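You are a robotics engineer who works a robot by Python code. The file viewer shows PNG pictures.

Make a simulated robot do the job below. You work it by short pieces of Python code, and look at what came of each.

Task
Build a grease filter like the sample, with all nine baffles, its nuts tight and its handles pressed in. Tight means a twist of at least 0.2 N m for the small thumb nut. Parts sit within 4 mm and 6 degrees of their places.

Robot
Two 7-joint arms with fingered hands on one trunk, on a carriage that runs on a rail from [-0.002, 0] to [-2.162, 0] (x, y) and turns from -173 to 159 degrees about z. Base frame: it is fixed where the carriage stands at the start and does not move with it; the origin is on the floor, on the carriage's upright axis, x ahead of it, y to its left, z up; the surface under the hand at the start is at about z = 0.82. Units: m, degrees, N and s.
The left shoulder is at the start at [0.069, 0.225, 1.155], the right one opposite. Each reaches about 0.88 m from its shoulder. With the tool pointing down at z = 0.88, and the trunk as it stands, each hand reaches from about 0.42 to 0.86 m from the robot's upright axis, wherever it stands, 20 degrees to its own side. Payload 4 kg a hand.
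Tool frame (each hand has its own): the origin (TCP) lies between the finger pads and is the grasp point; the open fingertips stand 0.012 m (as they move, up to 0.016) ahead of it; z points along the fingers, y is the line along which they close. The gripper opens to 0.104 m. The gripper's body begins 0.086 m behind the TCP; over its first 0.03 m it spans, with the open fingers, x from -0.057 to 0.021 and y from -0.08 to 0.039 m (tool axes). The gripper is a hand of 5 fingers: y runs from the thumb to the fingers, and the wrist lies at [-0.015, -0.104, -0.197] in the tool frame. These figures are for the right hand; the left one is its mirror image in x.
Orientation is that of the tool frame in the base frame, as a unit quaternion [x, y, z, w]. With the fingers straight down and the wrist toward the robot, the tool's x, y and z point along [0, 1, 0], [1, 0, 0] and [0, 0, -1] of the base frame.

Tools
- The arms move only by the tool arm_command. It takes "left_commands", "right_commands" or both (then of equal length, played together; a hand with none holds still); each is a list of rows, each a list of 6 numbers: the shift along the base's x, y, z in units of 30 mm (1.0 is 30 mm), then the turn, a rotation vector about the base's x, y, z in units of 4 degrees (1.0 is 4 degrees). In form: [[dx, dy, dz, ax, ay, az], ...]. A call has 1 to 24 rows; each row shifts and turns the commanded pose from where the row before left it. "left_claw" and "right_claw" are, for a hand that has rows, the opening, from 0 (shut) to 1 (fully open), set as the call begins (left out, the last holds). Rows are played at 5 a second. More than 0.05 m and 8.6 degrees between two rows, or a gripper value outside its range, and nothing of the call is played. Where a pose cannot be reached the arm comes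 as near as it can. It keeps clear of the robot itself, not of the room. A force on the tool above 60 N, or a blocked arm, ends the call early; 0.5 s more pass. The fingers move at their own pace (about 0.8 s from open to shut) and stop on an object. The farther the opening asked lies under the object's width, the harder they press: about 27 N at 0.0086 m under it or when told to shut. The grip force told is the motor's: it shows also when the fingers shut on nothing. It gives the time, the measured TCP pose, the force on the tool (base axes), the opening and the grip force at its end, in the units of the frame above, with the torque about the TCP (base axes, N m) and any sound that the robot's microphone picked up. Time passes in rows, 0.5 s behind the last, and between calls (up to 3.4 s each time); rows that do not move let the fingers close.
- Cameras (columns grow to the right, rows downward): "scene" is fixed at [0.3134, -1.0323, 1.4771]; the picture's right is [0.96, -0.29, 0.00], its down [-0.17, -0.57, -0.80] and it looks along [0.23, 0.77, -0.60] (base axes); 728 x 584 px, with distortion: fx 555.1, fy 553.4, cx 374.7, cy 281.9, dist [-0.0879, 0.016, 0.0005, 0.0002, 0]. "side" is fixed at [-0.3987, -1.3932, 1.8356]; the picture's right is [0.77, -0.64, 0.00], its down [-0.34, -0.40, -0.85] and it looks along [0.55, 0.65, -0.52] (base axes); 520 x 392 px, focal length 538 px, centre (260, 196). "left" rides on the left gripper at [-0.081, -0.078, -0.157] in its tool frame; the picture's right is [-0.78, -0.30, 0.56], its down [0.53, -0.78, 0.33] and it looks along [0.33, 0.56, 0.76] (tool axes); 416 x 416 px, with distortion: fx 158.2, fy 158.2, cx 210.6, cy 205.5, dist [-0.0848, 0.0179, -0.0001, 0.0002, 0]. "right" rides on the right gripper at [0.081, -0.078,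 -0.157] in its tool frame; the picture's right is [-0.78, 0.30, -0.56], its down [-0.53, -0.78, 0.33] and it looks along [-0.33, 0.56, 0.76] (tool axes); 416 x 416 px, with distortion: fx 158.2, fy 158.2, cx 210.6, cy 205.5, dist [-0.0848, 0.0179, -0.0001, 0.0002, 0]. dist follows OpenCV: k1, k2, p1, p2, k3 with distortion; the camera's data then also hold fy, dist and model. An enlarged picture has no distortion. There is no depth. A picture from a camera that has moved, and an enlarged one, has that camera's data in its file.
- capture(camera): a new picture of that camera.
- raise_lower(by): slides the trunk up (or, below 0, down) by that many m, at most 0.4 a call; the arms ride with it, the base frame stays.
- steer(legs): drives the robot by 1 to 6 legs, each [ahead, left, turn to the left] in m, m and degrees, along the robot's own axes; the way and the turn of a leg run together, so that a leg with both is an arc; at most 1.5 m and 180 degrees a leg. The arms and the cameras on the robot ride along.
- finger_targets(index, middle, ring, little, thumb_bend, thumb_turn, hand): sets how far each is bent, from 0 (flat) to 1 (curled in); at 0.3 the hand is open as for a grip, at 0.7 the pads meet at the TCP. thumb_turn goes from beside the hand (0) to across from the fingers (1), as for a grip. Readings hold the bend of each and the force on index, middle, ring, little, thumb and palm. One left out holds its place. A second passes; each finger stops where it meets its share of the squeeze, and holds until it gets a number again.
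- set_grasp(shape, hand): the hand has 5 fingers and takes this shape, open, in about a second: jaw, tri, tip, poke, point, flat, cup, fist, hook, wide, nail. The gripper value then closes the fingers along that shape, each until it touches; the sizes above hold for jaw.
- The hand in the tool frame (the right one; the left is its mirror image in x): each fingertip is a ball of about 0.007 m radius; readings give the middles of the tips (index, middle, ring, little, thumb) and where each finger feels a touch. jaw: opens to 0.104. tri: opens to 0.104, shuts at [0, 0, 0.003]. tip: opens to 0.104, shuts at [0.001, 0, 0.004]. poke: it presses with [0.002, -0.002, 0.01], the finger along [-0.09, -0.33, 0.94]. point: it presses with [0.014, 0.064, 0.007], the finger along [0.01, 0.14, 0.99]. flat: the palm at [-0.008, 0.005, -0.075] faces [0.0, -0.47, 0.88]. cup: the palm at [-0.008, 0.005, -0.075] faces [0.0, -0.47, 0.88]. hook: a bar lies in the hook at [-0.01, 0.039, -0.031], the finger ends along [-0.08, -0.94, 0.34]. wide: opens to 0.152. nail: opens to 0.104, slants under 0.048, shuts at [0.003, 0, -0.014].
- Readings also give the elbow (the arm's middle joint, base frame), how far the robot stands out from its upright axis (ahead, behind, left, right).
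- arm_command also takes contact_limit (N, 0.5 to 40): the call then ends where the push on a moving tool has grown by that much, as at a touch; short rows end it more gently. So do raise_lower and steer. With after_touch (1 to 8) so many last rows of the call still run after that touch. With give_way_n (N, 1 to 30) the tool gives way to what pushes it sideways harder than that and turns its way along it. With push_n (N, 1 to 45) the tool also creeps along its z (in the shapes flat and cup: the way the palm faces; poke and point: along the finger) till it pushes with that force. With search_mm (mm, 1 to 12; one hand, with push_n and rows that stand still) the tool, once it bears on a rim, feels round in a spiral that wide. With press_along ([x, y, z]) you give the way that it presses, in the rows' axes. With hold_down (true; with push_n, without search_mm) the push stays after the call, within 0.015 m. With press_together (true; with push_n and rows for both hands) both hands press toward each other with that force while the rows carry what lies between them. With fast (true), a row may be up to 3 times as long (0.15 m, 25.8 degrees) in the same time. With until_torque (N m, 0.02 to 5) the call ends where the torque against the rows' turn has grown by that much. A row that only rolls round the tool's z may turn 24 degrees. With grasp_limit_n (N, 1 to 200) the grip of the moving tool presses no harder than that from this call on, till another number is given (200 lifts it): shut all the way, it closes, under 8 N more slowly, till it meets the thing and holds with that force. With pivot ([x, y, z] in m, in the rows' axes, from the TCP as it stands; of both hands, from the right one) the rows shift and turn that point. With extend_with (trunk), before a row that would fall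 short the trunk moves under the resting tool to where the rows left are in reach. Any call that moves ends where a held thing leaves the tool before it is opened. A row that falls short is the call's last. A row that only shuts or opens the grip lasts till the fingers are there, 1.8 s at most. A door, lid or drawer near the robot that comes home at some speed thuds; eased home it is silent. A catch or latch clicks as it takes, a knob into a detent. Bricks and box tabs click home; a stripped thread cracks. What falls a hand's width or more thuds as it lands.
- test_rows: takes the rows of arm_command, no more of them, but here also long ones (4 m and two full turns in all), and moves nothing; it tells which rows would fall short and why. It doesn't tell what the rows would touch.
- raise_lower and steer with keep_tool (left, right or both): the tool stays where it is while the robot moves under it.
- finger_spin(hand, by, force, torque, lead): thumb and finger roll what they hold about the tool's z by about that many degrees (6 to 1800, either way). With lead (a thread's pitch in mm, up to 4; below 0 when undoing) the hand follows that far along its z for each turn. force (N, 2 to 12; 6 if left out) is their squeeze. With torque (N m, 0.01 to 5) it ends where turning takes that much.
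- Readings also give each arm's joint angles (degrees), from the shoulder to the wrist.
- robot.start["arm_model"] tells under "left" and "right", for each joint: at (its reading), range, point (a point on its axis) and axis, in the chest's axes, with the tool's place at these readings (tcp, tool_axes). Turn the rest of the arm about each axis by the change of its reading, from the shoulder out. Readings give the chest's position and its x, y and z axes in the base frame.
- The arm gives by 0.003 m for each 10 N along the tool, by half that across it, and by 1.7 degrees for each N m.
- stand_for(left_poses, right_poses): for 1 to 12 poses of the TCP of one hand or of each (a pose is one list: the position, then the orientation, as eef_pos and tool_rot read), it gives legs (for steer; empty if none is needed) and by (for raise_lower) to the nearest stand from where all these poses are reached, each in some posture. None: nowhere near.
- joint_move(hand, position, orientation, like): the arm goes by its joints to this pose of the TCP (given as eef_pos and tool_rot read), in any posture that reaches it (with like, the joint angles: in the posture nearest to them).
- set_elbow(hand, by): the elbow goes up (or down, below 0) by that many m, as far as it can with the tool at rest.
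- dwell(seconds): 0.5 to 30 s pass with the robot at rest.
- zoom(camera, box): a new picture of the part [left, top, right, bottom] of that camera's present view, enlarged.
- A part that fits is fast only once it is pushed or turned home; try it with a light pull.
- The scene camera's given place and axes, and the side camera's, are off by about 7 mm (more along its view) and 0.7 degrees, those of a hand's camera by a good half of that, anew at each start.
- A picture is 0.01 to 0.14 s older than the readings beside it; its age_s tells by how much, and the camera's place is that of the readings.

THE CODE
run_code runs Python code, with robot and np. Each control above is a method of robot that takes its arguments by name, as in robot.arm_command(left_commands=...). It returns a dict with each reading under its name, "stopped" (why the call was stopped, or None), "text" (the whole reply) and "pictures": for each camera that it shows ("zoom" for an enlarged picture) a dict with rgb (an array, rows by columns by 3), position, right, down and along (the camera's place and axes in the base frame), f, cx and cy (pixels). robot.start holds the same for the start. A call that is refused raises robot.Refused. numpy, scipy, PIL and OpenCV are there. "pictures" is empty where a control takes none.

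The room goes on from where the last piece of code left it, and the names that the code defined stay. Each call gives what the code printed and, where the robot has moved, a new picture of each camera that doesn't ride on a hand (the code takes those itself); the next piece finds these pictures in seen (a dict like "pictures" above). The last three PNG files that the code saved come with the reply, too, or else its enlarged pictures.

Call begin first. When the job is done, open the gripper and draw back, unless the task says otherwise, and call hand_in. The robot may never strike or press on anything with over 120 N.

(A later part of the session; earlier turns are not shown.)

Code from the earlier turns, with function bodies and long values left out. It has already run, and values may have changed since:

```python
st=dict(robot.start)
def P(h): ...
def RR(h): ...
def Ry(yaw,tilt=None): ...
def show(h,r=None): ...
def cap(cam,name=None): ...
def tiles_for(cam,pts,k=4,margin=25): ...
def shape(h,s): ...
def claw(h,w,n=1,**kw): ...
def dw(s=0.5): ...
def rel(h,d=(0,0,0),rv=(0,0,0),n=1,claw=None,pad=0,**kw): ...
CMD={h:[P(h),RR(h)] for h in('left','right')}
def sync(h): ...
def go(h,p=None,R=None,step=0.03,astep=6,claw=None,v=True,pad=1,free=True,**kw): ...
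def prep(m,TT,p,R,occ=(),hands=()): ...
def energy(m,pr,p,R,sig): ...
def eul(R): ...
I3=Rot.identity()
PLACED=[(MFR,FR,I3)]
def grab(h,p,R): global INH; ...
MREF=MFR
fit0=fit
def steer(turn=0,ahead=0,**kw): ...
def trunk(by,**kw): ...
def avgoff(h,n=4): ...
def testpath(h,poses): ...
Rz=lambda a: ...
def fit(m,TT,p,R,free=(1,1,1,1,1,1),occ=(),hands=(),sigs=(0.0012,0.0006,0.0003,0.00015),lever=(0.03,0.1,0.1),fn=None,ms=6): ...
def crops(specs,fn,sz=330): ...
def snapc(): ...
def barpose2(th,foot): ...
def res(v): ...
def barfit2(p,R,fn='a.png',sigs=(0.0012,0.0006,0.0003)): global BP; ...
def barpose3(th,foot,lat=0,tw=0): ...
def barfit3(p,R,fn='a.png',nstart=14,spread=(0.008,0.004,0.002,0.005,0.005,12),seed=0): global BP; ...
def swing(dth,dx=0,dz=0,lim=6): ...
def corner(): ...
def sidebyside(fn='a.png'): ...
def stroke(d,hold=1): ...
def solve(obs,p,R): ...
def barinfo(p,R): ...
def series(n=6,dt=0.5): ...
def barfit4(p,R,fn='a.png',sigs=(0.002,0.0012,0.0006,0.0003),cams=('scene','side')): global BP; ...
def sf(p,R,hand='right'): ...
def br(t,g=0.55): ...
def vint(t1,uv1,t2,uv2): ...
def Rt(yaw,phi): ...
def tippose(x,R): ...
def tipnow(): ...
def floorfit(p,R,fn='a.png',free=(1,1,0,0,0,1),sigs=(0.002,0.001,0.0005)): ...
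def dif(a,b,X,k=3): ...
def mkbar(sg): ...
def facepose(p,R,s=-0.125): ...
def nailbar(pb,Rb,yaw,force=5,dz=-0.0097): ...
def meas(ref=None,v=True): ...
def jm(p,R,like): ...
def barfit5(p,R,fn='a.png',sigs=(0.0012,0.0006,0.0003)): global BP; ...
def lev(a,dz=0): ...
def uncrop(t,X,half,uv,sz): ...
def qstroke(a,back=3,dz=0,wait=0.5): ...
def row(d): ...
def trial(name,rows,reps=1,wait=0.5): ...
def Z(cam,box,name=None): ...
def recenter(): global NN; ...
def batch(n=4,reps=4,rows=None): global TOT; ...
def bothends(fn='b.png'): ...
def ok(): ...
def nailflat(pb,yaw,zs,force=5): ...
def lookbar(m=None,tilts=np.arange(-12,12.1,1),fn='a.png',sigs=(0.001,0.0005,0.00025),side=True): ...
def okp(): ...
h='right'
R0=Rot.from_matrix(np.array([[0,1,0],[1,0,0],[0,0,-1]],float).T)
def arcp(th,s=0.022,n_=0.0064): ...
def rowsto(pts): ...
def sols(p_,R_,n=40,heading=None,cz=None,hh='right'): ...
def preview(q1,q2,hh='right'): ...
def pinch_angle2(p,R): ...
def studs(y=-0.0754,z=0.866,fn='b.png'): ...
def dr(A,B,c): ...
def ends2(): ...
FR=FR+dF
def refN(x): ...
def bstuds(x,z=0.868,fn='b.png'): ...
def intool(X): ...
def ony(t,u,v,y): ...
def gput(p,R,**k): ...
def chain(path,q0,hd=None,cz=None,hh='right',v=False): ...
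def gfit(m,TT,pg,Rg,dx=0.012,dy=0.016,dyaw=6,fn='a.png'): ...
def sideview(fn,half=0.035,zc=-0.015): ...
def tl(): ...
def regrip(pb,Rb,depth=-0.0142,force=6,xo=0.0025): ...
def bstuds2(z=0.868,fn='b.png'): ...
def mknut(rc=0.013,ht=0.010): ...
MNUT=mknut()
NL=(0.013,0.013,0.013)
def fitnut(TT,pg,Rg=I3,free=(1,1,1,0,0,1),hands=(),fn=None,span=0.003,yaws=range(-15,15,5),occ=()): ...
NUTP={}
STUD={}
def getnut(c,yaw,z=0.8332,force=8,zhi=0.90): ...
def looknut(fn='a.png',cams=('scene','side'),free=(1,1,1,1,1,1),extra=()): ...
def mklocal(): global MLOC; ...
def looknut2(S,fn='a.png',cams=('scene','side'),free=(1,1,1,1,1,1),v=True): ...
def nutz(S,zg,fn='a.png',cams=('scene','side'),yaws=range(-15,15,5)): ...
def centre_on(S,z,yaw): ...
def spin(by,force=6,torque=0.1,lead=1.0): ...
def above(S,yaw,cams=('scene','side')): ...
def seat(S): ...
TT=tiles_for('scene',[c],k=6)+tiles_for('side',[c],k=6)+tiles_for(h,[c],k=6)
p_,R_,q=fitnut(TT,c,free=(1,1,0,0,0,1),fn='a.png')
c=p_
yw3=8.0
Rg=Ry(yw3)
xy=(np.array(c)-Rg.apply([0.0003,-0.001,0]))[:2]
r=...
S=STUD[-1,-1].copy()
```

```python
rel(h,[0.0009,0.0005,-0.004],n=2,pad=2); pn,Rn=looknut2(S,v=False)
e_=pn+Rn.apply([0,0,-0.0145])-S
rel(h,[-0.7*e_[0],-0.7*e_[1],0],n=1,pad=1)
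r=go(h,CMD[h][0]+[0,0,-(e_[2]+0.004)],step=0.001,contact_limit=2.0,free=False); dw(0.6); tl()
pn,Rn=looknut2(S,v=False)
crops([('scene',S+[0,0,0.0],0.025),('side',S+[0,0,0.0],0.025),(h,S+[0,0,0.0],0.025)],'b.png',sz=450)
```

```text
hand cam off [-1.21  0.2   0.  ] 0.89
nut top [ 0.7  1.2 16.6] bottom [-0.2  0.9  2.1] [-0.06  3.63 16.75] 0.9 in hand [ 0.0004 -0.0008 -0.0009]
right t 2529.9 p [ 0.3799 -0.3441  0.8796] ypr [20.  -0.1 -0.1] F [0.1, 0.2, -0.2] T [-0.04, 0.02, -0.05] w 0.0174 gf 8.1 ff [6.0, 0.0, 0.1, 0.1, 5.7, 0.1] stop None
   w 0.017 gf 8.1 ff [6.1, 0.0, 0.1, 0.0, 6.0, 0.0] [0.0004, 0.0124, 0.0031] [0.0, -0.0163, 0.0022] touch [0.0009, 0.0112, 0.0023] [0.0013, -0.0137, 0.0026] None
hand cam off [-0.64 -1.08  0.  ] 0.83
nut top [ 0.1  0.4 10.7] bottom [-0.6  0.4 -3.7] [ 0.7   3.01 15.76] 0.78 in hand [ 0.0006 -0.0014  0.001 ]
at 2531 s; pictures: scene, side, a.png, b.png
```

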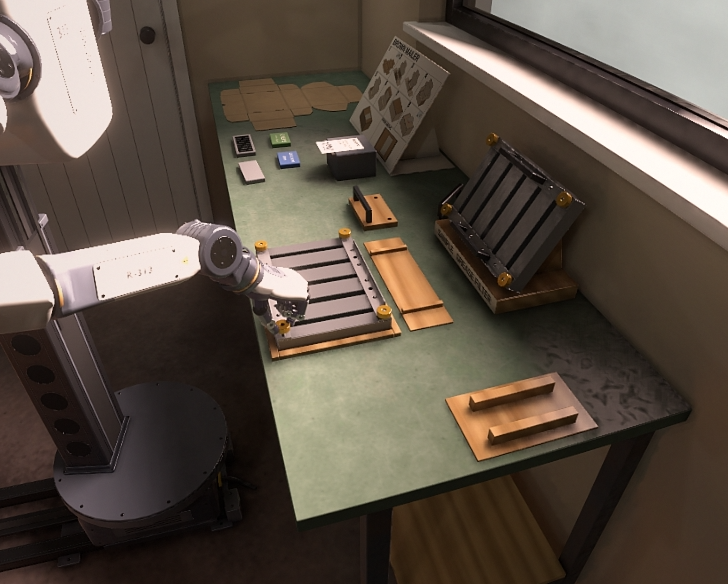

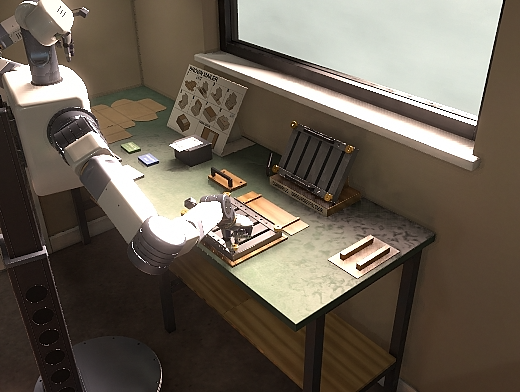

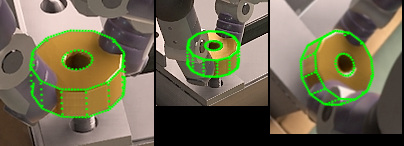

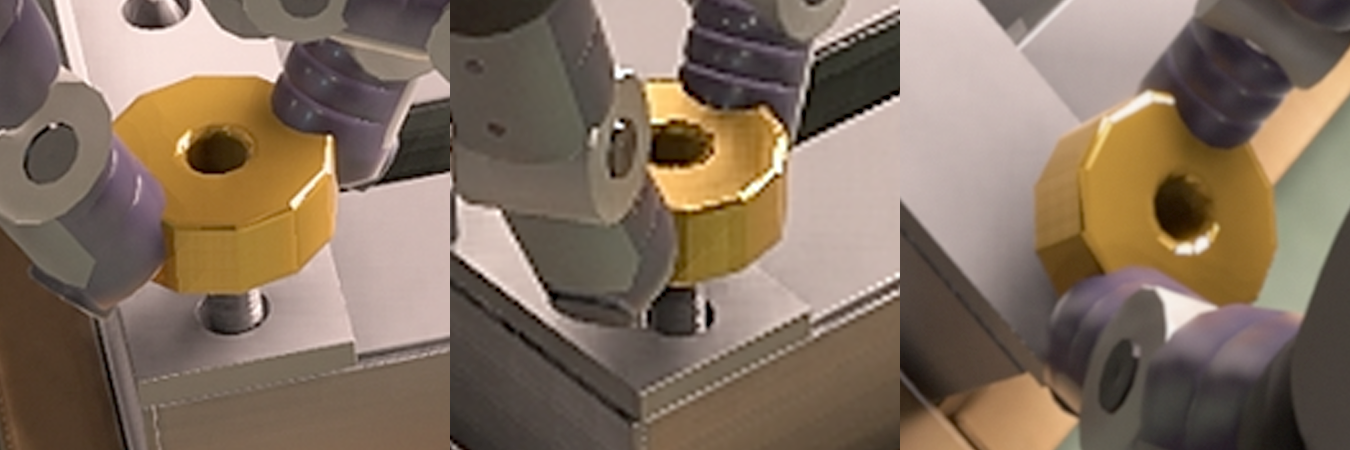

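```python
r=go(h,CMD[h][0]+[0,0,-0.0062],step=0.001,contact_limit=2.0,free=False); dw(0.6); show(h); tl(); z1=nutz(S,0.873)
if z1<0.8748:
    claw(h,0.030,3); centre_on(S,z1-0.0018,20); z1=nutz(S,0.873)
    r=spin(360,torque=0.1); z2=nutz(S,0.872)
    if z2<z1-0.0005 and not r['stopped']:
        r=spin(1080,torque=0.1); z2=nutz(S,0.870)
crops([('scene',S+[0,0,-0.002],0.025),('side',S+[0,0,-0.002],0.025),(h,S+[0,0,-0.002],0.025)],'b.png',sz=450)
```

```text
right t 2532.4 p [ 0.3801 -0.3443  0.8723] ypr [20.  -0.1 -0.1] F [0.2, -0.4, -1.3] T [-0.01, -0.05, 0.03] w 0.0171 gf 7.7 ff [6.7, 0.0, 0.1, 0.1, 6.4, 0.0] stop stopped in row 7 (right hand): the force on the tool changed by as much as was asked; the commanded pose now lies on the row's line, as far along as the tool got
right t 2533.0 p [ 0.3802 -0.3444  0.8724] ypr [20.  -0.2 -0.1] F [0.8, -0.2, -1.4] T [0.0, 0.01, -0.02] w 0.0171 gf 8.1 ff [6.6, 0.0, 0.0, 0.0, 6.5, 0.0] stop None
   w 0.0171 gf 8.1 ff [6.6, 0.0, 0.0, 0.0, 6.5, 0.0] [0.0016, 0.0129, 0.0029] [0.0017, -0.0162, 0.0021] touch [0.0011, 0.0108, 0.0032] [0.001, -0.0144, 0.0021] None
nut top z 0.8739 yaw 12.06 0.77
right t 2535.3 p [ 0.379  -0.3449  0.8726] ypr [20.  -0.2 -0.1] F [-1.8, -0.9, 0.4] T [-0.02, 0.01, -0.01] w 0.0322 gf 0.0 ff [0.1, 0.0, 0.0, 0.1, 0.0, 0.0] stop None
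nut top z 0.8738 yaw 12.19 0.92
right t 2558.3 p [ 0.3791 -0.3449  0.8714] ypr [20.  -0.  -0.2] F [-0.2, -0.6, -0.8] T [0.01, 0.0, 0.01] w 0.0259 gf 0.0 ff [0.0, 0.0, 0.1, 0.1, 0.1, 0.1] stop None
['time: 2558.3', 'fingers rolled: 362.0', 'strokes: 10']
nut top z 0.8725 yaw -5.51 0.76
right t 2614.8 p [ 0.3783 -0.3442  0.87  ] ypr [-27.2  -0.6   0.6] F [-0.3, -0.6, 0.3] T [-0.01, 0.01, -0.01] w 0.0245 gf 0.0 ff [0.1, 0.1, 0.0, 0.0, 0.1, 0.0] stop the twist at the wrist rose to the torque asked for
['time: 2614.8', 'fingers rolled: 836.0', 'strokes: 21', 'stopped: the twist at the wrist rose to the torque asked for']
nut top z 0.8698 yaw -3.16 1.01
at 2615 s; pictures: scene, side, a.png, b.png
```

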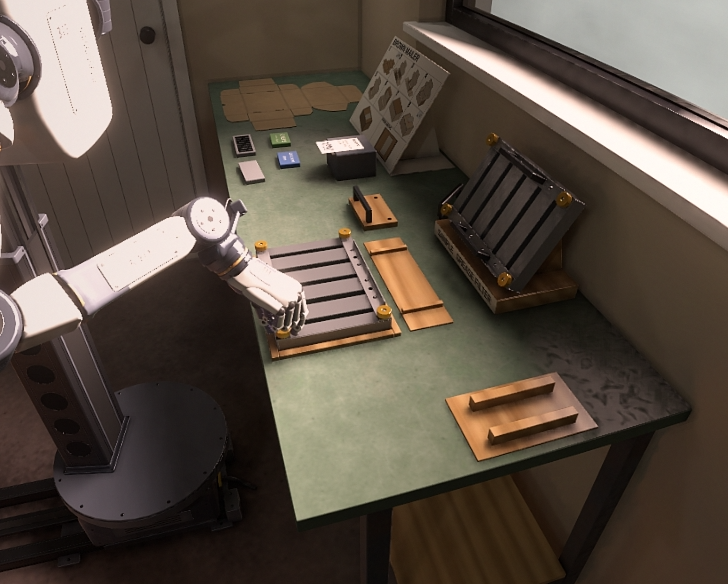

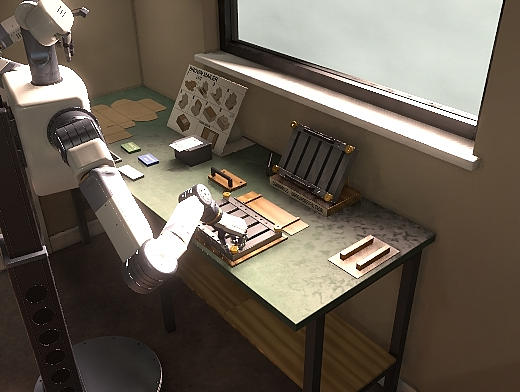

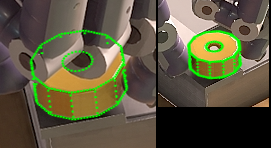

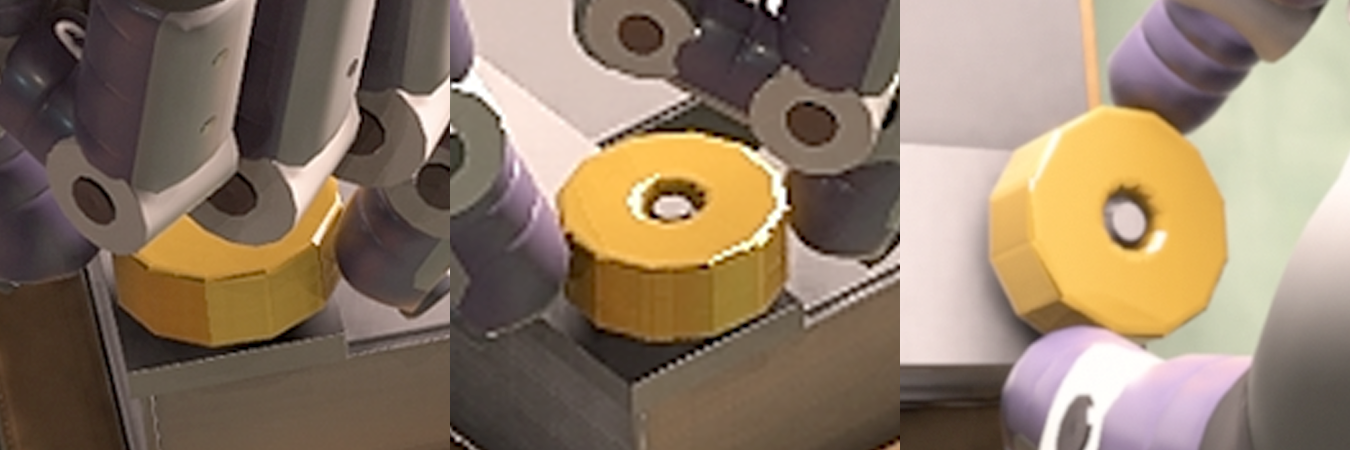

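```python
def tz(n=4):
    v=[]
    for i in range(n): dw(0.5); v.append(st[h+'_wrist_torque'][2])
    return float(np.mean(v))
def tighten(S,yaw,goal=0.30,force=26,maxdeg=70,z=0.8678):
    claw(h,0.034,2); centre_on(S,z,yaw); t0=tz(4)
    claw(h,0.0,5,grasp_limit_n=force); tl(); print('t0',round(t0,3),'after grip',round(tz(2),3),st[h+'_wrist_force'])
    d=0; log=[]
    while d<maxdeg:
        stp=4 if not log or log[-1][1]<goal-0.1 else 2
        r=rel(h,rv=[0,0,-stp],n=1,pad=1); d+=stp; t=tz(2)-t0; log.append((d,round(t,3)))
        if r['stopped']: print(r['stopped']); break
        if t>goal:
            t=tz(4)-t0; log.append((d,round(t,3)))
            if t>goal-0.02: break
    print(log); tl(); show(h); return log
z_=nutz(S,0.8697,cams=('side',))
lg=tighten(S,20)
```

```text
nut top z 0.8696 yaw -2.74 1.23
right t 2618.0 p [ 0.3787 -0.3442  0.8663] ypr [20.2 -0.1 -0.2] F [0.3, 0.3, -0.2] T [-0.01, 0.03, 0.03] w 0.0349 gf 0.1 ff [0.0, 0.0, 0.1, 0.0, 0.0, 0.0] stop None
   w 0.018 gf 26.5 ff [23.1, 0.0, 0.1, 0.0, 24.5, 0.0] [0.0001, 0.0164, 0.0045] [0.0006, -0.0163, 0.0028] touch [0.0002, 0.0113, 0.0035] [-0.0002, -0.0122, 0.0029] None
t0 0.005 after grip -0.02 [-2.5, -0.8, 0.9]
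[(4, 0.01), (8, 0.115), (12, 0.15), (16, 0.165), (20, 0.185), (24, 0.205), (26, 0.2), (28, 0.205), (30, 0.22), (32, 0.205), (34, 0.225), (36, 0.22), (38, 0.215), (40, 0.25), (42, 0.23), (44, 0.245), (46, 0.22), (48, 0.255), (50, 0.255), (52, 0.27), (54, 0.305), (54, 0.29)]
   w 0.017 gf 26.1 ff [25.5, 0.0, 0.0, 0.0, 26.1, 0.0] [0.0, 0.016, 0.0043] [-0.0013, -0.0187, 0.0036] touch [0.0001, 0.0123, 0.0041] [-0.0002, -0.0127, 0.0032] None
right t 2658.5 p [ 0.3785 -0.3456  0.8667] ypr [-33.3   0.2   0.1] F [-0.8, 0.7, 0.7] T [0.0, -0.03, 0.32] w 0.017 gf 26.1 ff [25.5, 0.0, 0.0, 0.0, 26.1, 0.0] stop None
at 2658 s; pictures: scene, side, a.png
```

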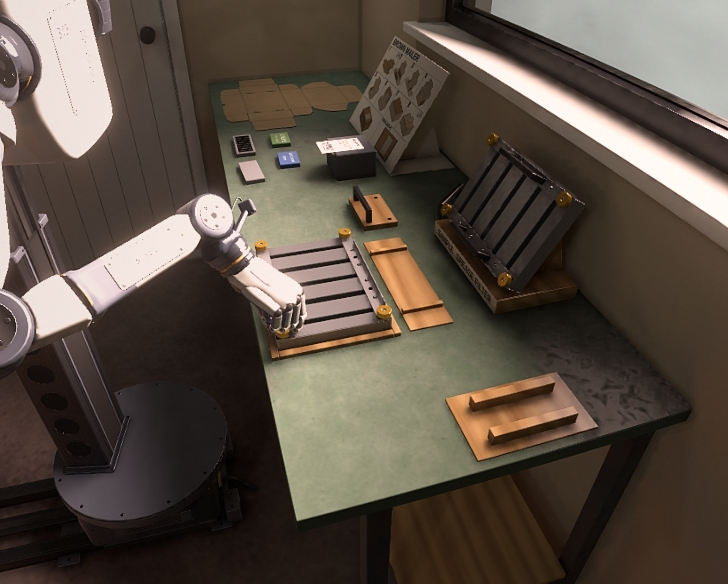

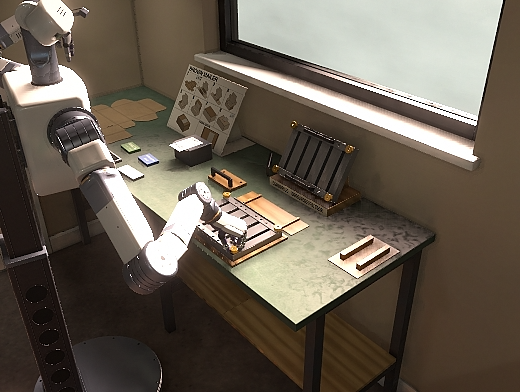

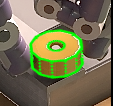

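```python
rel(h,rv=[0,0,-6],n=2,pad=1); print('final',round(tz(6),3)); TQ={(-1,-1):None}; TQ[-1,-1]=tz(4)
def leave():
    claw(h,0.036,3); r=go(h,CMD[h][0]+[0,0,0.02],step=0.005,contact_limit=3,free=False,v=False); go(h,CMD[h][0]+[0,0,0.03],v=False); return r
def arrive(S,yaw):
    Rg=Ry(yaw); tg=np.array([S[0],S[1],0.8678])-Rg.apply([0.0004,-0.001,0])
    go(h,tg+[0,0,0.05],Rg,v=False); print(st[h+'_joint angles'],st[h+'_elbow'],st[h+" joints allow a turn about the tool's z of"])
    go(h,tg+[0,0,0.02],step=0.01,v=False); o=avgoff(h,2)
    r=go(h,tg-o,step=0.003,contact_limit=3,free=False); return P(h)[2]<0.871
def tighten2(goal=0.32,force=26,maxdeg=95):
    t0=tz(4); claw(h,0.0,5,grasp_limit_n=force); tl(); print('t0',round(t0,3),'after grip',round(tz(2),3),st[h+'_wrist_force'])
    d=0; log=[]
    while d<maxdeg:
        stp=6 if not log or log[-1][1]<goal-0.08 else 3
        r=rel(h,rv=[0,0,-stp],n=2 if stp>4 else 1,pad=1); d+=stp; t=tz(2); log.append((d,round(t,3)))
        if r['stopped']: print(r['stopped']); break
        if t>goal:
            t=tz(6); log.append((d,round(t,3)))
            if t>goal-0.015: break
    print(log); tl(); show(h); return log
leave()
S=STUD[1,-1].copy(); S[2]=0.868
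if arrive(S,25): lg=tighten2(); TQ[1,-1]=lg[-1][1]
```

```text
final 0.283
[42.9, 43.4, -48.3, 86.8, 62.0, -56.2, -7.5] [0.1611, -0.4907, 1.1093] [120.0, -100.0]
[[ 0.0001  0.0002 -0.0014]
 [ 0.0008  0.0008 -0.0003]]
right t 2677.1 p [ 0.5545 -0.3464  0.8683] ypr [24.9  0.2 -0. ] F [0.1, -0.7, -0.1] T [-0.01, 0.01, -0.01] w 0.0362 gf 0.2 ff [0.0, 0.0, 0.0, 0.0, 0.1, 0.1] stop None
   w 0.0176 gf 25.8 ff [25.2, 0.0, 0.0, 0.0, 24.7, 0.0] [-0.001, 0.0164, 0.0042] [-0.0005, -0.0169, 0.0043] touch [-0.0003, 0.0132, 0.004] [-0.0003, -0.012, 0.0029] None
t0 0.02 after grip 0.065 [0.1, 1.3, -0.4]
!! off by [-0.0021 -0.0123 -0.0009]
!! off by [-0.0014 -0.0116 -0.0023]
!! off by [-0.0053 -0.0147 -0.0021]
!! off by [-0.0019 -0.0131  0.0006]
stopped in row 3 (right hand): the held thing left the tool; the commanded pose is now the measured one
[(6, -0.015), (12, 0.035), (18, 0.125), (24, 0.195), (30, 0.05), (36, 0.085), (42, -0.135), (48, -0.09), (54, -0.035)]
   w 0.0018 gf 25.8 ff [20.4, 0.0, 0.0, 0.0, 0.1, 0.1] [0.0029, 0.0003, 0.0006] [-0.0054, 0.0069, -0.0038] touch [0.0029, 0.0012, -0.0024] None None
right t 2698.9 p [ 0.5554 -0.3633  0.8693] ypr [-28.7  -0.1  -1. ] F [4.2, -9.3, -2.0] T [-0.04, -0.01, -0.04] w 0.0018 gf 25.8 ff [20.4, 0.0, 0.0, 0.0, 0.1, 0.1] stop None
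at 2699 s; pictures: scene, side
```

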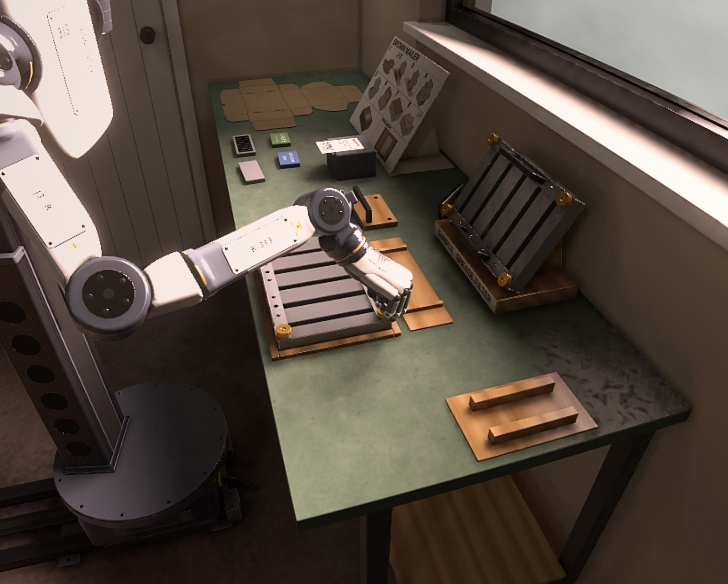

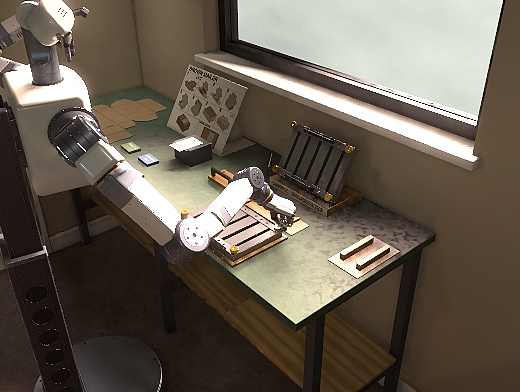

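```python
sync(h); rel(h,[0.003,-0.006,0],n=2,pad=2); show(h); tl()
crops([('scene',S+[0,-0.01,0.0],0.04),('side',S+[0,-0.01,0.0],0.04),(h,S+[0,-0.01,0.0],0.04)],'a.png',sz=450)
r=go(h,CMD[h][0]+[0,-0.002,0.025],step=0.004,contact_limit=3,free=False)
claw(h,0.036,4); tl(); go(h,[0.56,-0.36,0.93],Ry(20))
nutz(S,0.8697,fn='c.png'); crops([('scene',S+[0,0,-0.004],0.025),('side',S+[0,0,-0.004],0.025),(h,S+[0,0,-0.004],0.025)],'b.png',sz=450)
```

```text
right t 2699.7 p [ 0.5583 -0.3654  0.8685] ypr [-28.5  -0.2  -0.8] F [2.5, -3.8, -2.6] T [-0.01, -0.01, 0.0] w 0.0014 gf 25.9 ff [0.0, 0.1, 0.0, 0.1, 0.0, 0.0] stop None
   w 0.0014 gf 25.9 ff [0.0, 0.1, 0.0, 0.1, 0.0, 0.0] [0.0038, -0.0039, -0.0001] [-0.0054, 0.0069, -0.0038] touch [0.0029, 0.0012, -0.0024] None None
right t 2701.6 p [ 0.5563 -0.3664  0.8966] ypr [-28.4  -0.1  -0.8] F [0.5, -0.1, -0.2] T [0.02, -0.01, 0.0] w 0.0019 gf 26.3 ff [0.1, 0.0, 0.1, 0.1, 0.0, 0.0] stop None
!! off by [-0.002   0.0054  0.0022]
   w 0.0361 gf 0.1 ff [0.0, 0.1, 0.1, 0.0, 0.0, 0.1] [0.0004, 0.0265, 0.0051] [-0.0005, -0.0265, 0.0027] touch [0.0029, 0.0012, -0.0024] None None
!! off by [-0.0013  0.0067  0.0027]
right t 2705.9 p [ 0.5587 -0.3533  0.9327] ypr [20.2 -0.   0.4] F [0.1, -0.2, 0.6] T [-0.02, 0.01, -0.02] w 0.0361 gf 0.0 ff [0.0, 0.0, 0.0, 0.0, 0.1, 0.1] stop None
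nut top z 0.8699 yaw 10.22 1.02
at 2706 s; pictures: scene, side, a.png, c.png, b.png
```

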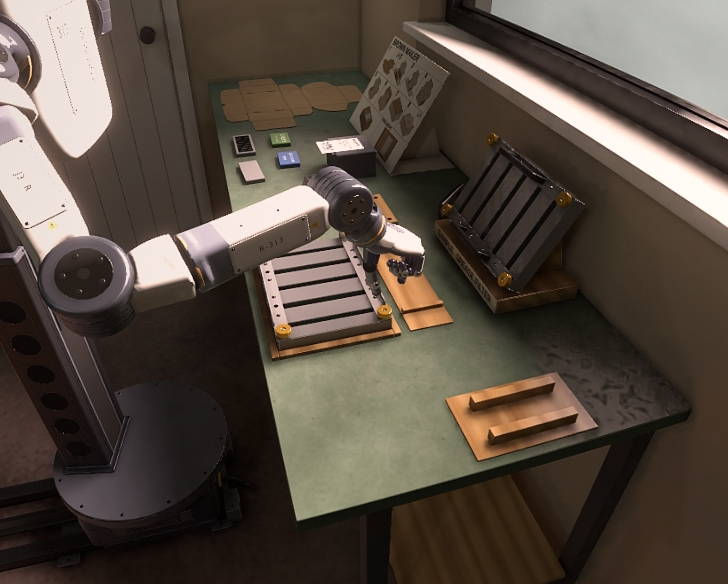

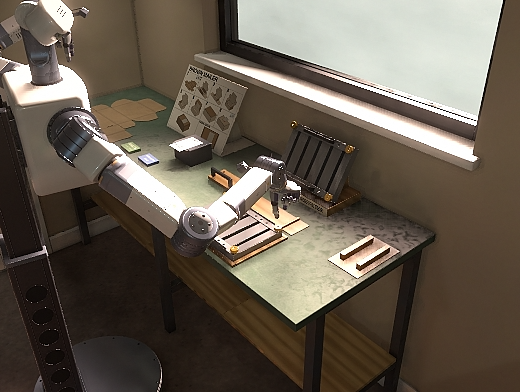

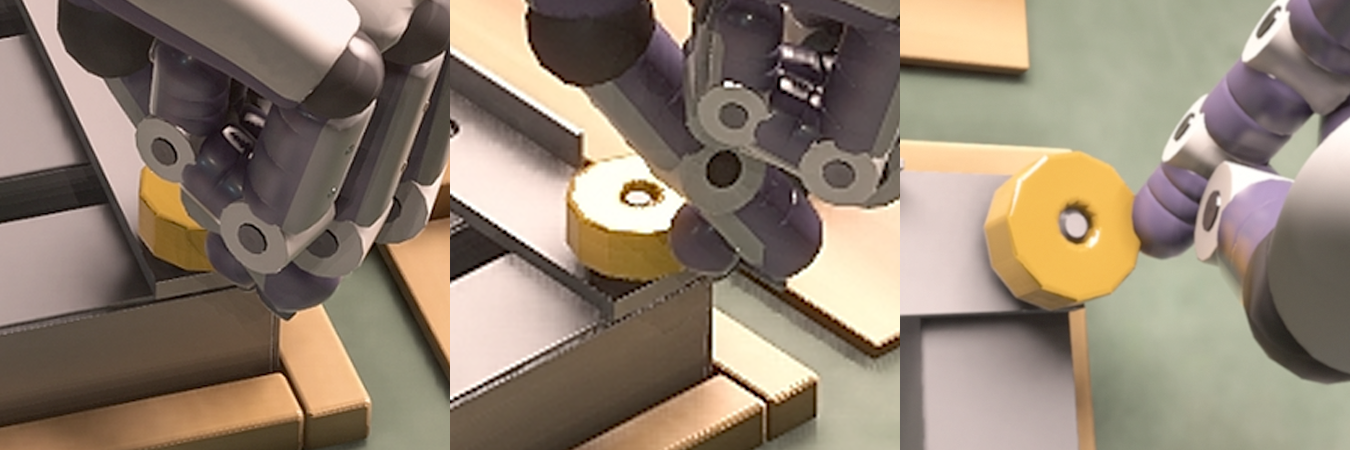

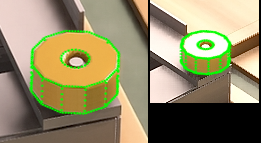

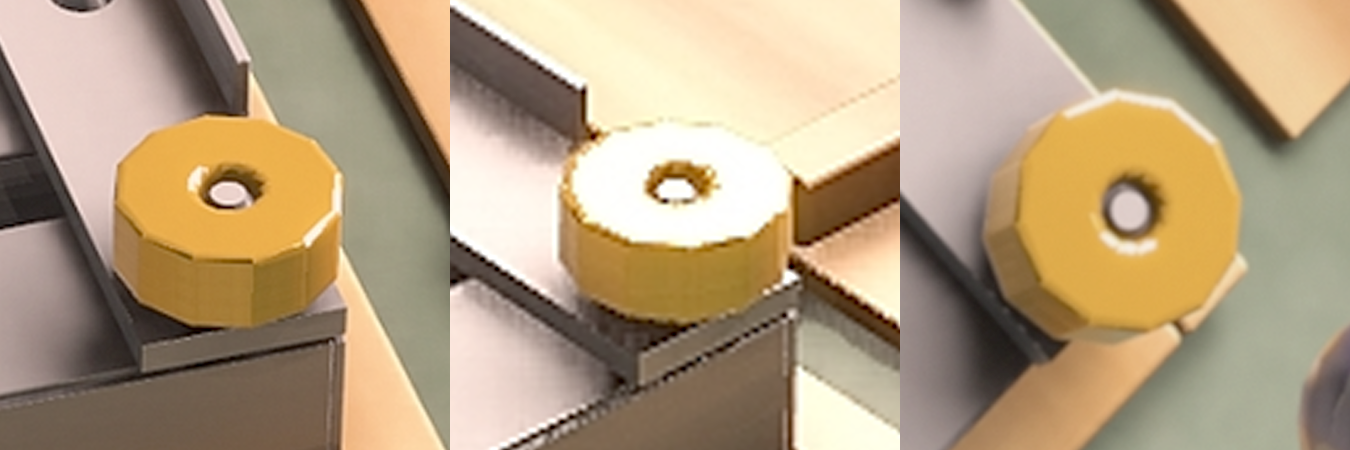

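```python
sync(h); go(h,[0.556,-0.35,0.92],Ry(10),v=False); sync(h)
def nutyaw(S,cams=('scene','side')):
    TT=[]
    for c in cams: TT+=tiles_for(c,[S],k=6)
    pg=np.array([S[0],S[1],0.8695]); pr=prep(MNUT,TT,pg,I3,(),()); best=max((energy(MNUT,pr,pg+[0,0,dz],Rz(y),0.0003),dz,y) for dz in (-0.0005,0,0.0005) for y in range(-15,15,2))
    p2,R2,q=fit0(MNUT,TT,pg+[0,0,best[1]],Rz(best[2]),(0,0,1,0,0,1),(),(),(0.0003,0.00015),NL,None); y=(eul(R2)[2]+15)%30-15; print('nut top z',round(p2[2],4),'yaw',round(y,1),round(q,2)); return y
def nut_in_hand():
    pg=P(h)+RR(h).apply([0,-0.001,-0.0015]); TT=tiles_for(h,[pg],k=6)
    yw=eul(RR(h)*R0.inv())[2]; pg[2]=0.8695
    p2,R2,q=fitnut(TT,pg,Rz(yw),free=(1,1,0,0,0,1),span=0.003,fn='a.png'); print('nut in hand',intool(p2),'rel yaw',round(eul(R2)[2]-yw,1),round(q,2)); return intool(p2)
def tighten3(goal=0.30,force=26,maxdeg=90):
    t0=tz(4); claw(h,0.0,5,grasp_limit_n=force); tl(); print('t0',round(t0,3),'after grip',round(tz(2),3),st[h+'_wrist_force'])
    d=0; log=[]; p0_=P(h).copy()
    while d<maxdeg:
        r=rel(h,rv=[0,0,-4],n=1,pad=1); d+=4; t=tz(2); F=np.array(st[h+'_wrist_force']); log.append((d,round(t,3),round(float(np.hypot(F[0],F[1])),1)))
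        if r['stopped'] or np.hypot(F[0],F[1])>7 or np.linalg.norm(P(h)-p0_)>0.005: print('guard',r['stopped'],F,P(h)-p0_); break
        if t>goal:
            t=tz(6); log.append((d,round(t,3),0))
            if t>goal-0.01: break
    print(log); tl(); show(h); claw(h,0.034,3); return log
print('first nut:'); nutyaw(STUD[-1,-1],('scene',))
y_=nutyaw(S)
if arrive(S,y_+30):
    e_=nut_in_hand(); d_=RR(h).apply([e_[0]-0.0002,e_[1]+0.0008,0]); rel(h,d_,n=1,pad=2); e_=nut_in_hand(); print(st[h+'_fingertips'])
```

```text
first nut:
nut top z 0.8693 yaw 12.7 0.81
nut top z 0.8699 yaw 10.3 1.0
[44.4, 41.6, -46.6, 80.7, 74.7, -60.0, -31.0] [0.1713, -0.4891, 1.111] [210.0, -90.0]
[[ 0.0011  0.0003  0.0007]
 [ 0.     -0.0004  0.0003]]
right t 2713.6 p [ 0.5561 -0.344   0.8659] ypr [40.4 -0.2  0.1] F [-0.1, -0.1, 0.2] T [-0.02, 0.0, 0.01] w 0.0361 gf 0.1 ff [0.0, 0.0, 0.1, 0.1, 0.0, 0.1] stop None
nut in hand [ 0.0016 -0.0004 -0.0036] rel yaw -0.9 0.88
nut in hand [-0.0004 -0.0003 -0.0025] rel yaw -1.4 0.86
[[0.0004, 0.0265, 0.0051], [-0.0096, -0.0037, -0.0476], [-0.0247, -0.0078, -0.0561], [-0.0354, -0.008, -0.0627], [-0.0005, -0.0265, 0.0027]]
at 2714 s; pictures: scene, side, a.png
```

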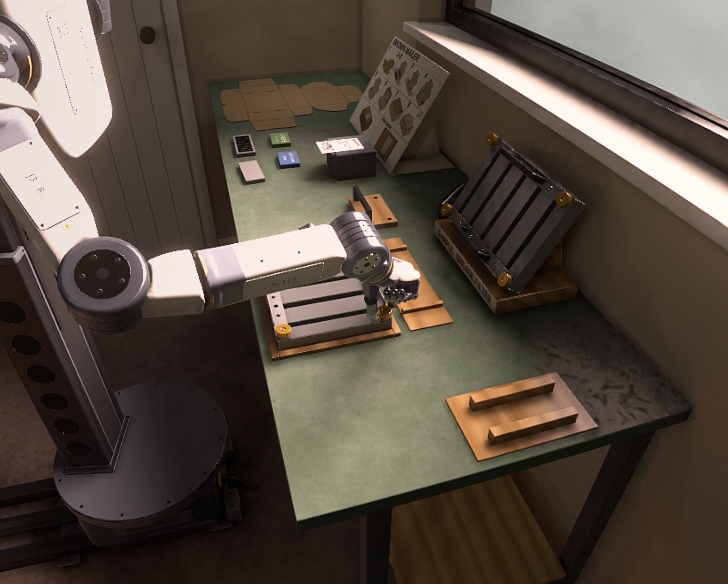

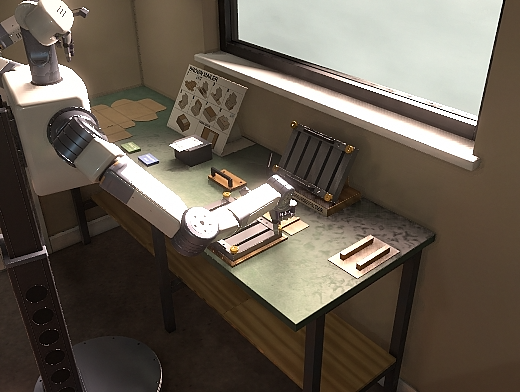

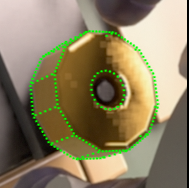

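```python
rel(h,[0,0,0.001],n=1,pad=1); lg=tighten3(); TQ[1,-1]=lg[-1][1]
```

```text
w 0.0187 gf 26.1 ff [23.2, 0.1, 0.0, 0.0, 24.5, 0.0] [0.0001, 0.0169, 0.0038] [0.0009, -0.0163, 0.0023] touch [0.001, 0.013, 0.0042] [0.0002, -0.0121, 0.0037] None
t0 0.003 after grip -0.06 [-1.4, -2.1, -0.4]
guard None [11.9  3.6 -3.7] [0.0063 0.003  0.0016]
[(4, -0.005, 3.3), (8, 0.0, 3.5), (12, 0.12, 0.7), (16, 0.17, 0.4), (20, 0.205, 1.0), (24, 0.25, 0.6), (28, 0.235, 1.8), (32, 0.29, 1.8), (36, 0.005, 12.4)]
   w 0.0084 gf 26.4 ff [24.3, 0.0, 0.0, 0.1, 0.0, 0.1] [0.0008, 0.0081, 0.0016] [0.0112, 0.0129, -0.0076] touch [0.0029, 0.0078, 0.0001] None None
right t 2735.2 p [ 0.56   -0.3407  0.8688] ypr [ 4.6 -0.3  0.3] F [11.9, 3.6, -3.7] T [0.0, -0.01, 0.02] w 0.0084 gf 26.4 ff [24.3, 0.0, 0.0, 0.1, 0.0, 0.1] stop None
at 2739 s; pictures: scene, side
```

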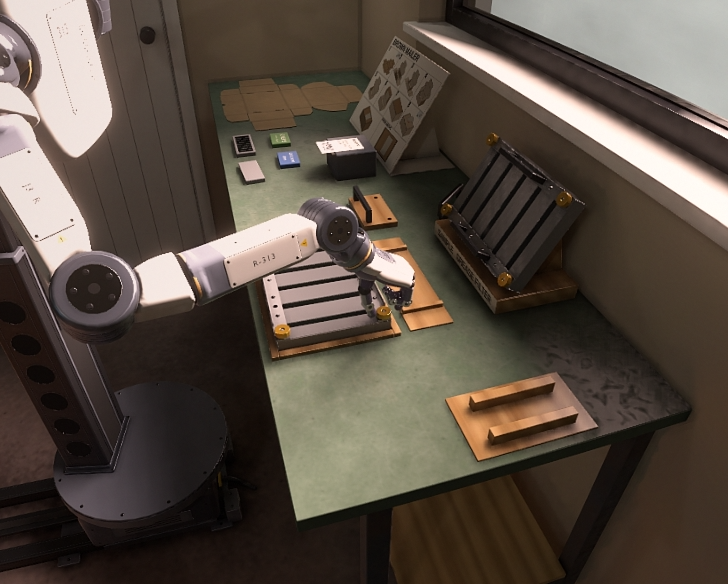

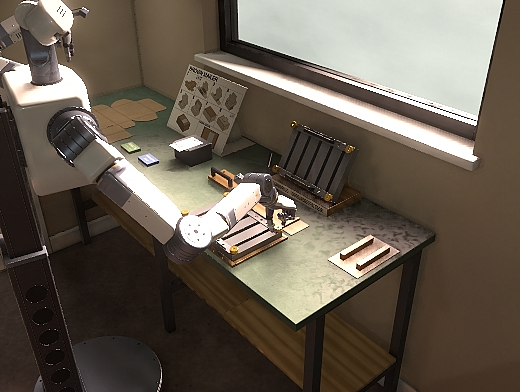

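```python
tl(); show(h); sync(h)
r=go(h,CMD[h][0]+[0,0,0.025],step=0.004,contact_limit=3,free=False)
if not r['stopped']:
    sync(h); go(h,[0.56,-0.2,0.97],Ry(10)); sync(h)
    def frame_check(fn='a.png'):
        Q4=[np.array([FR[0]+a*0.07,FR[1]+b*0.1,0.85]) for a in (-1,1) for b in (-1,0,1)]
        TT=tiles_for('scene',Q4,k=5,margin=50)
        pf,Rf,q=fit(MREF,TT,FR,I3,free=(1,1,0,0,0,1),occ=PLACED[1:],hands=[h],lever=(.1,.1,.1),sigs=(0.0015,0.0008,0.0004,0.0002),fn=fn); print('frame',np.round((pf-FR)*1e3,2),eul(Rf),round(q,2)); return pf,Rf
    pf,Rf=frame_check()
    for k in STUD:
        X=STUD[k].copy(); X[2]=0.8695; TT=tiles_for('scene',[X],k=6)+tiles_for('side',[X],k=6)
        p_,R_,q=fitnut(TT,X,free=(1,1,0,0,0,1),span=0.002,yaws=range(-15,15,3)); print(k,np.round((p_-X)*1e3,1),round((eul(R_)[2]+15)%30-15,1),round(q,2))
```

```text
w 0.0329 gf 0.1 ff [0.1, 0.0, 0.1, 0.0, 0.3, 0.0] [-0.0003, 0.024, 0.004] [0.0001, -0.0262, 0.0023] touch [0.0029, 0.0078, 0.0001] None None
right t 2738.6 p [ 0.5577 -0.3425  0.8705] ypr [ 4.6  0.2 -0.1] F [-0.4, 0.1, -0.5] T [0.03, -0.02, -0.02] w 0.0329 gf 0.1 ff [0.1, 0.0, 0.1, 0.0, 0.3, 0.0] stop None
right t 2740.5 p [ 0.5544 -0.3435  0.8945] ypr [ 4.6  0.2 -0.1] F [-0.3, 0.6, 0.2] T [-0.01, 0.02, -0.01] w 0.0328 gf 0.0 ff [0.0, 0.0, 0.0, 0.0, 0.1, 0.0] stop None
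right t 2742.3 p [ 0.559  -0.1972  0.9692] ypr [ 9.8 -0.2  0.1] F [1.7, -0.3, 0.3] T [-0.01, -0.01, 0.02] w 0.0328 gf 0.1 ff [0.0, 0.1, 0.1, 0.0, 0.1, 0.0] stop None
frame [-0.17 -1.33  0.  ] [ 0.    0.   -0.65] 0.97
(-1, -1) [-1.2 -0.6  0. ] 9.0 1.05
(-1, 1) [ 0.6 -1.4  0. ] -5.2 0.71
(1, -1) [-1.5 -1.6  0. ] -6.5 1.08
(1, 1) [ 0.1 -2.7  0. ] -10.9 0.83
at 2742 s; pictures: scene, side, a.png
```

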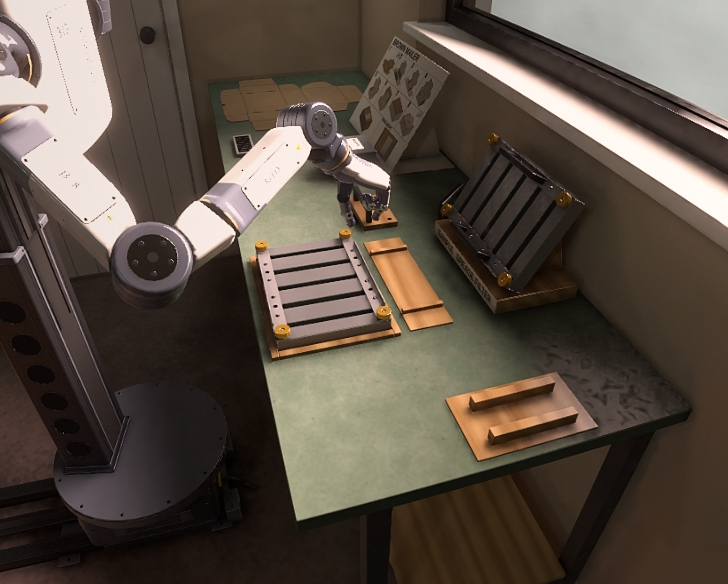

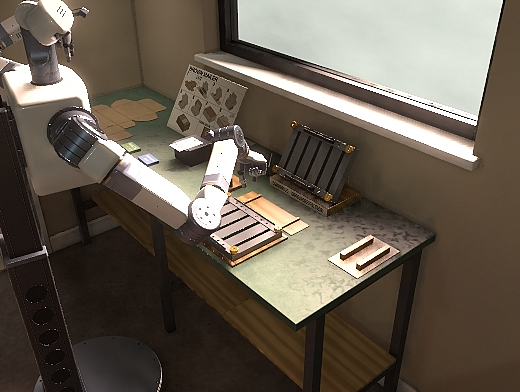

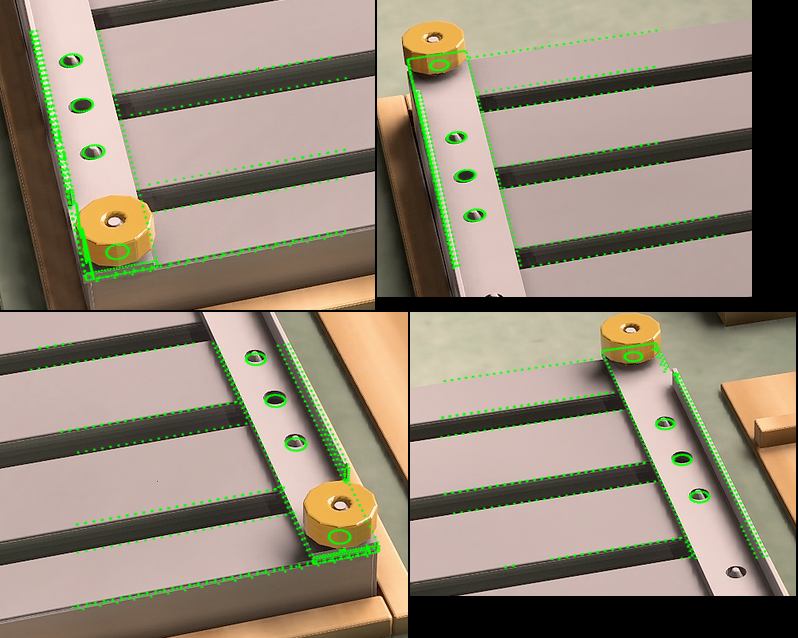

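```python
def upd_frame(pf,Rf):
    global FR
    for k in STUD: STUD[k]=pf+Rf.apply(STUD[k]-FR)
    PLACED[:]=[(m,pf+Rf.apply(p-FR),Rf*R) for m,p,R in PLACED]
    FR=pf.copy()
upd_frame(pf,Rz(-0.5)); print(STUD)
go(h,[0.556,-0.33,0.93],Ry(20),v=False); shape(h,'tri'); claw(h,0.038,3); sync(h); print(st[h+'_fingertips'])
S=STUD[1,-1].copy(); S[2]=0.868
if arrive(S,-6.5+30):
    e_=nut_in_hand(); d_=RR(h).apply([e_[0]+0.0002,e_[1]+0.001,0]); d_[2]=0.8682-P(h)[2]; rel(h,d_,n=1,pad=2); e_=nut_in_hand(); print(st[h+'_fingertips'])
    claw(h,0.0,5,grasp_limit_n=26); show(h); print(st[h+'_fingertips'],st[h+'_touch'])
    crops([('scene',S+[0,0,-0.004],0.03),('side',S+[0,0,-0.004],0.03),(h,S+[0,0,-0.004],0.03)],'b.png',sz=450)
```

```text
{(-1, -1): array([ 0.3769, -0.345 ,  0.8686]), (-1, 1): array([ 0.3792, -0.075 ,  0.8686]), (1, -1): array([ 0.5529, -0.3465,  0.8686]), (1, 1): array([ 0.5552, -0.0765,  0.8686])}
[[0.009, 0.0262, 0.0045], [-0.0096, 0.0253, 0.0049], [-0.0248, -0.0066, -0.0554], [-0.0366, -0.0076, -0.0617], [-0.0002, -0.0268, 0.0029]]
[40.1, 42.3, -44.0, 87.8, 59.2, -58.1, -6.6] [0.1564, -0.4846, 1.0981] [190.0, -100.0]
[[ 0.0018 -0.0009 -0.0008]
 [ 0.0009  0.     -0.0005]]
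right t 2753.8 p [ 0.5528 -0.347   0.8668] ypr [23.8  0.1  0.1] F [-0.2, 0.0, -0.1] T [0.01, 0.0, 0.0] w 0.0374 gf 0.0 ff [0.1, 0.1, 0.0, 0.1, 0.1, 0.0] stop None
nut in hand [ 0.0019  0.001  -0.0027] rel yaw 0.6 0.82
nut in hand [-0.0025 -0.001  -0.001 ] rel yaw 0.3 0.86
[[0.009, 0.0262, 0.0045], [-0.0096, 0.0253, 0.0049], [-0.0248, -0.0066, -0.0554], [-0.0366, -0.0076, -0.0617], [-0.0002, -0.0268, 0.0029]]
right t 2756.6 p [ 0.5527 -0.3437  0.8685] ypr [23.8  0.1  0.1] F [-3.2, -0.1, 0.3] T [0.01, 0.02, -0.04] w 0.0152 gf 25.8 ff [11.1, 8.2, 0.0, 0.1, 21.1, 0.0] stop None
[[0.0084, 0.0126, 0.0044], [-0.0106, 0.0148, 0.0031], [-0.0257, -0.0065, -0.0642], [-0.0362, -0.0071, -0.068], [0.0006, -0.018, 0.0037]] [[0.007, 0.0091, 0.0049], [-0.0068, 0.0114, 0.0024], None, None, [0.0001, -0.013, 0.0027]]
at 2757 s; pictures: scene, side, a.png, b.png
```

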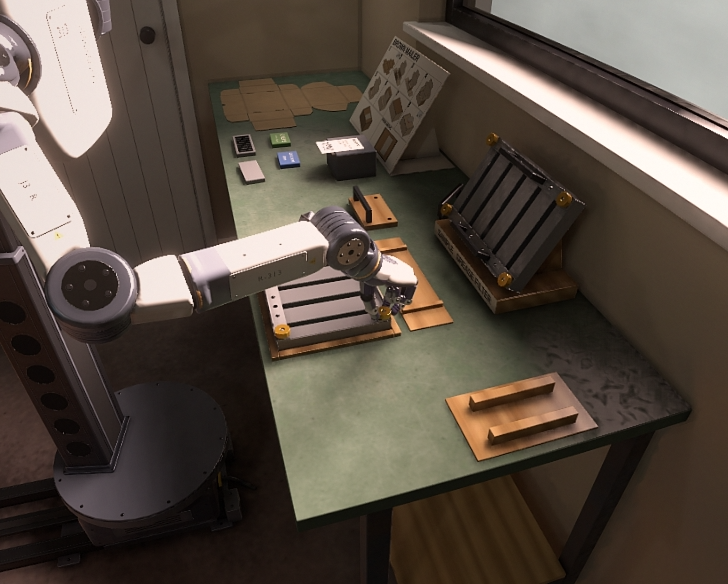

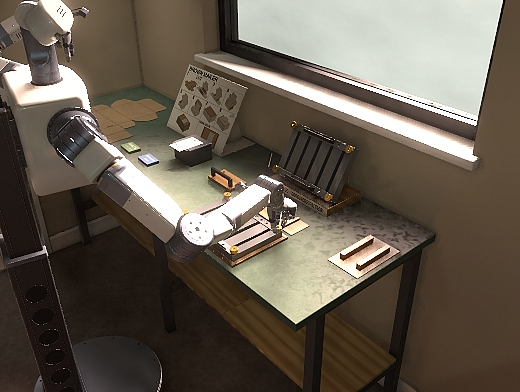

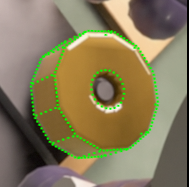

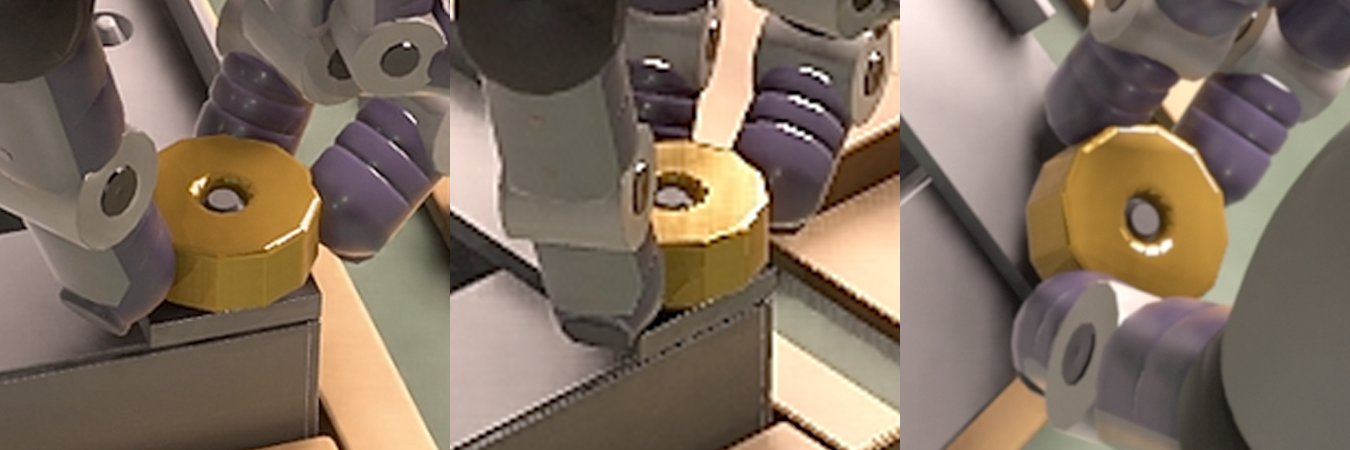

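```python
def turn_nut(goal=0.31,maxdeg=70):
    d=0; log=[]; p0_=P(h).copy(); F=np.array(st[h+'_wrist_force'])
    while d<maxdeg:
        sh=np.clip(np.r_[F[:2],0]*0.00015,-0.0006,0.0006)
        r=rel(h,sh,rv=[0,0,-4],n=1,pad=1); d+=4; t=tz(2); F=np.array(st[h+'_wrist_force']); log.append((d,round(t,3),round(float(np.hypot(F[0],F[1])),1)))
        if r['stopped'] or np.hypot(F[0],F[1])>8 or np.linalg.norm(P(h)-p0_)>0.006 or min(st[h+'_finger forces'][k] for k in (0,1,4))<1: print('guard',r['stopped'],F,P(h)-p0_); break
        if t>goal:
            t=tz(6); log.append((d,round(t,3),0))
            if t>goal-0.012: break
    print(log); print(st[h+'_finger forces'],st[h+'_fingertips'],st[h+'_touch']); show(h); claw(h,0.036,3); return log
lg=turn_nut(maxdeg=44); TQ[1,-1]=lg[-1][1]
sync(h); leave(); nutyaw(S)
```

```text
guard None [15.1  1.8 -2.3] [ 0.0083 -0.0014  0.0033]
[(4, -0.045, 0.2), (8, 0.06, 1.9), (12, 0.095, 1.5), (16, 0.235, 0.4), (20, -0.02, 15.2)]
[0.0, 18.3, 0.0, 0.0, 0.1, 0.1] [[0.0129, 0.0056, 0.0054], [-0.0052, 0.0086, 0.0041], [-0.0254, -0.0036, -0.0665], [-0.037, -0.0051, -0.0714], [0.015, 0.003, -0.0021]] [None, [-0.0038, 0.0055, 0.0038], None, None, None]
right t 2766.0 p [ 0.561  -0.3451  0.8718] ypr [ 3.6 -0.5  0.2] F [15.1, 1.8, -2.3] T [0.01, -0.03, -0.09] w 0.0 gf 25.5 ff [0.0, 18.3, 0.0, 0.0, 0.1, 0.1] stop None
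!! off by [ 0.0078 -0.0002  0.0055]
!! off by [-0.0062  0.0004 -0.0073]
!! off by [-0.0081  0.0006 -0.0071]
nut top z 0.8697 yaw -8.2 1.0
at 2773 s; pictures: scene, side, 4955_zoom.png, 4957_zoom.png
```

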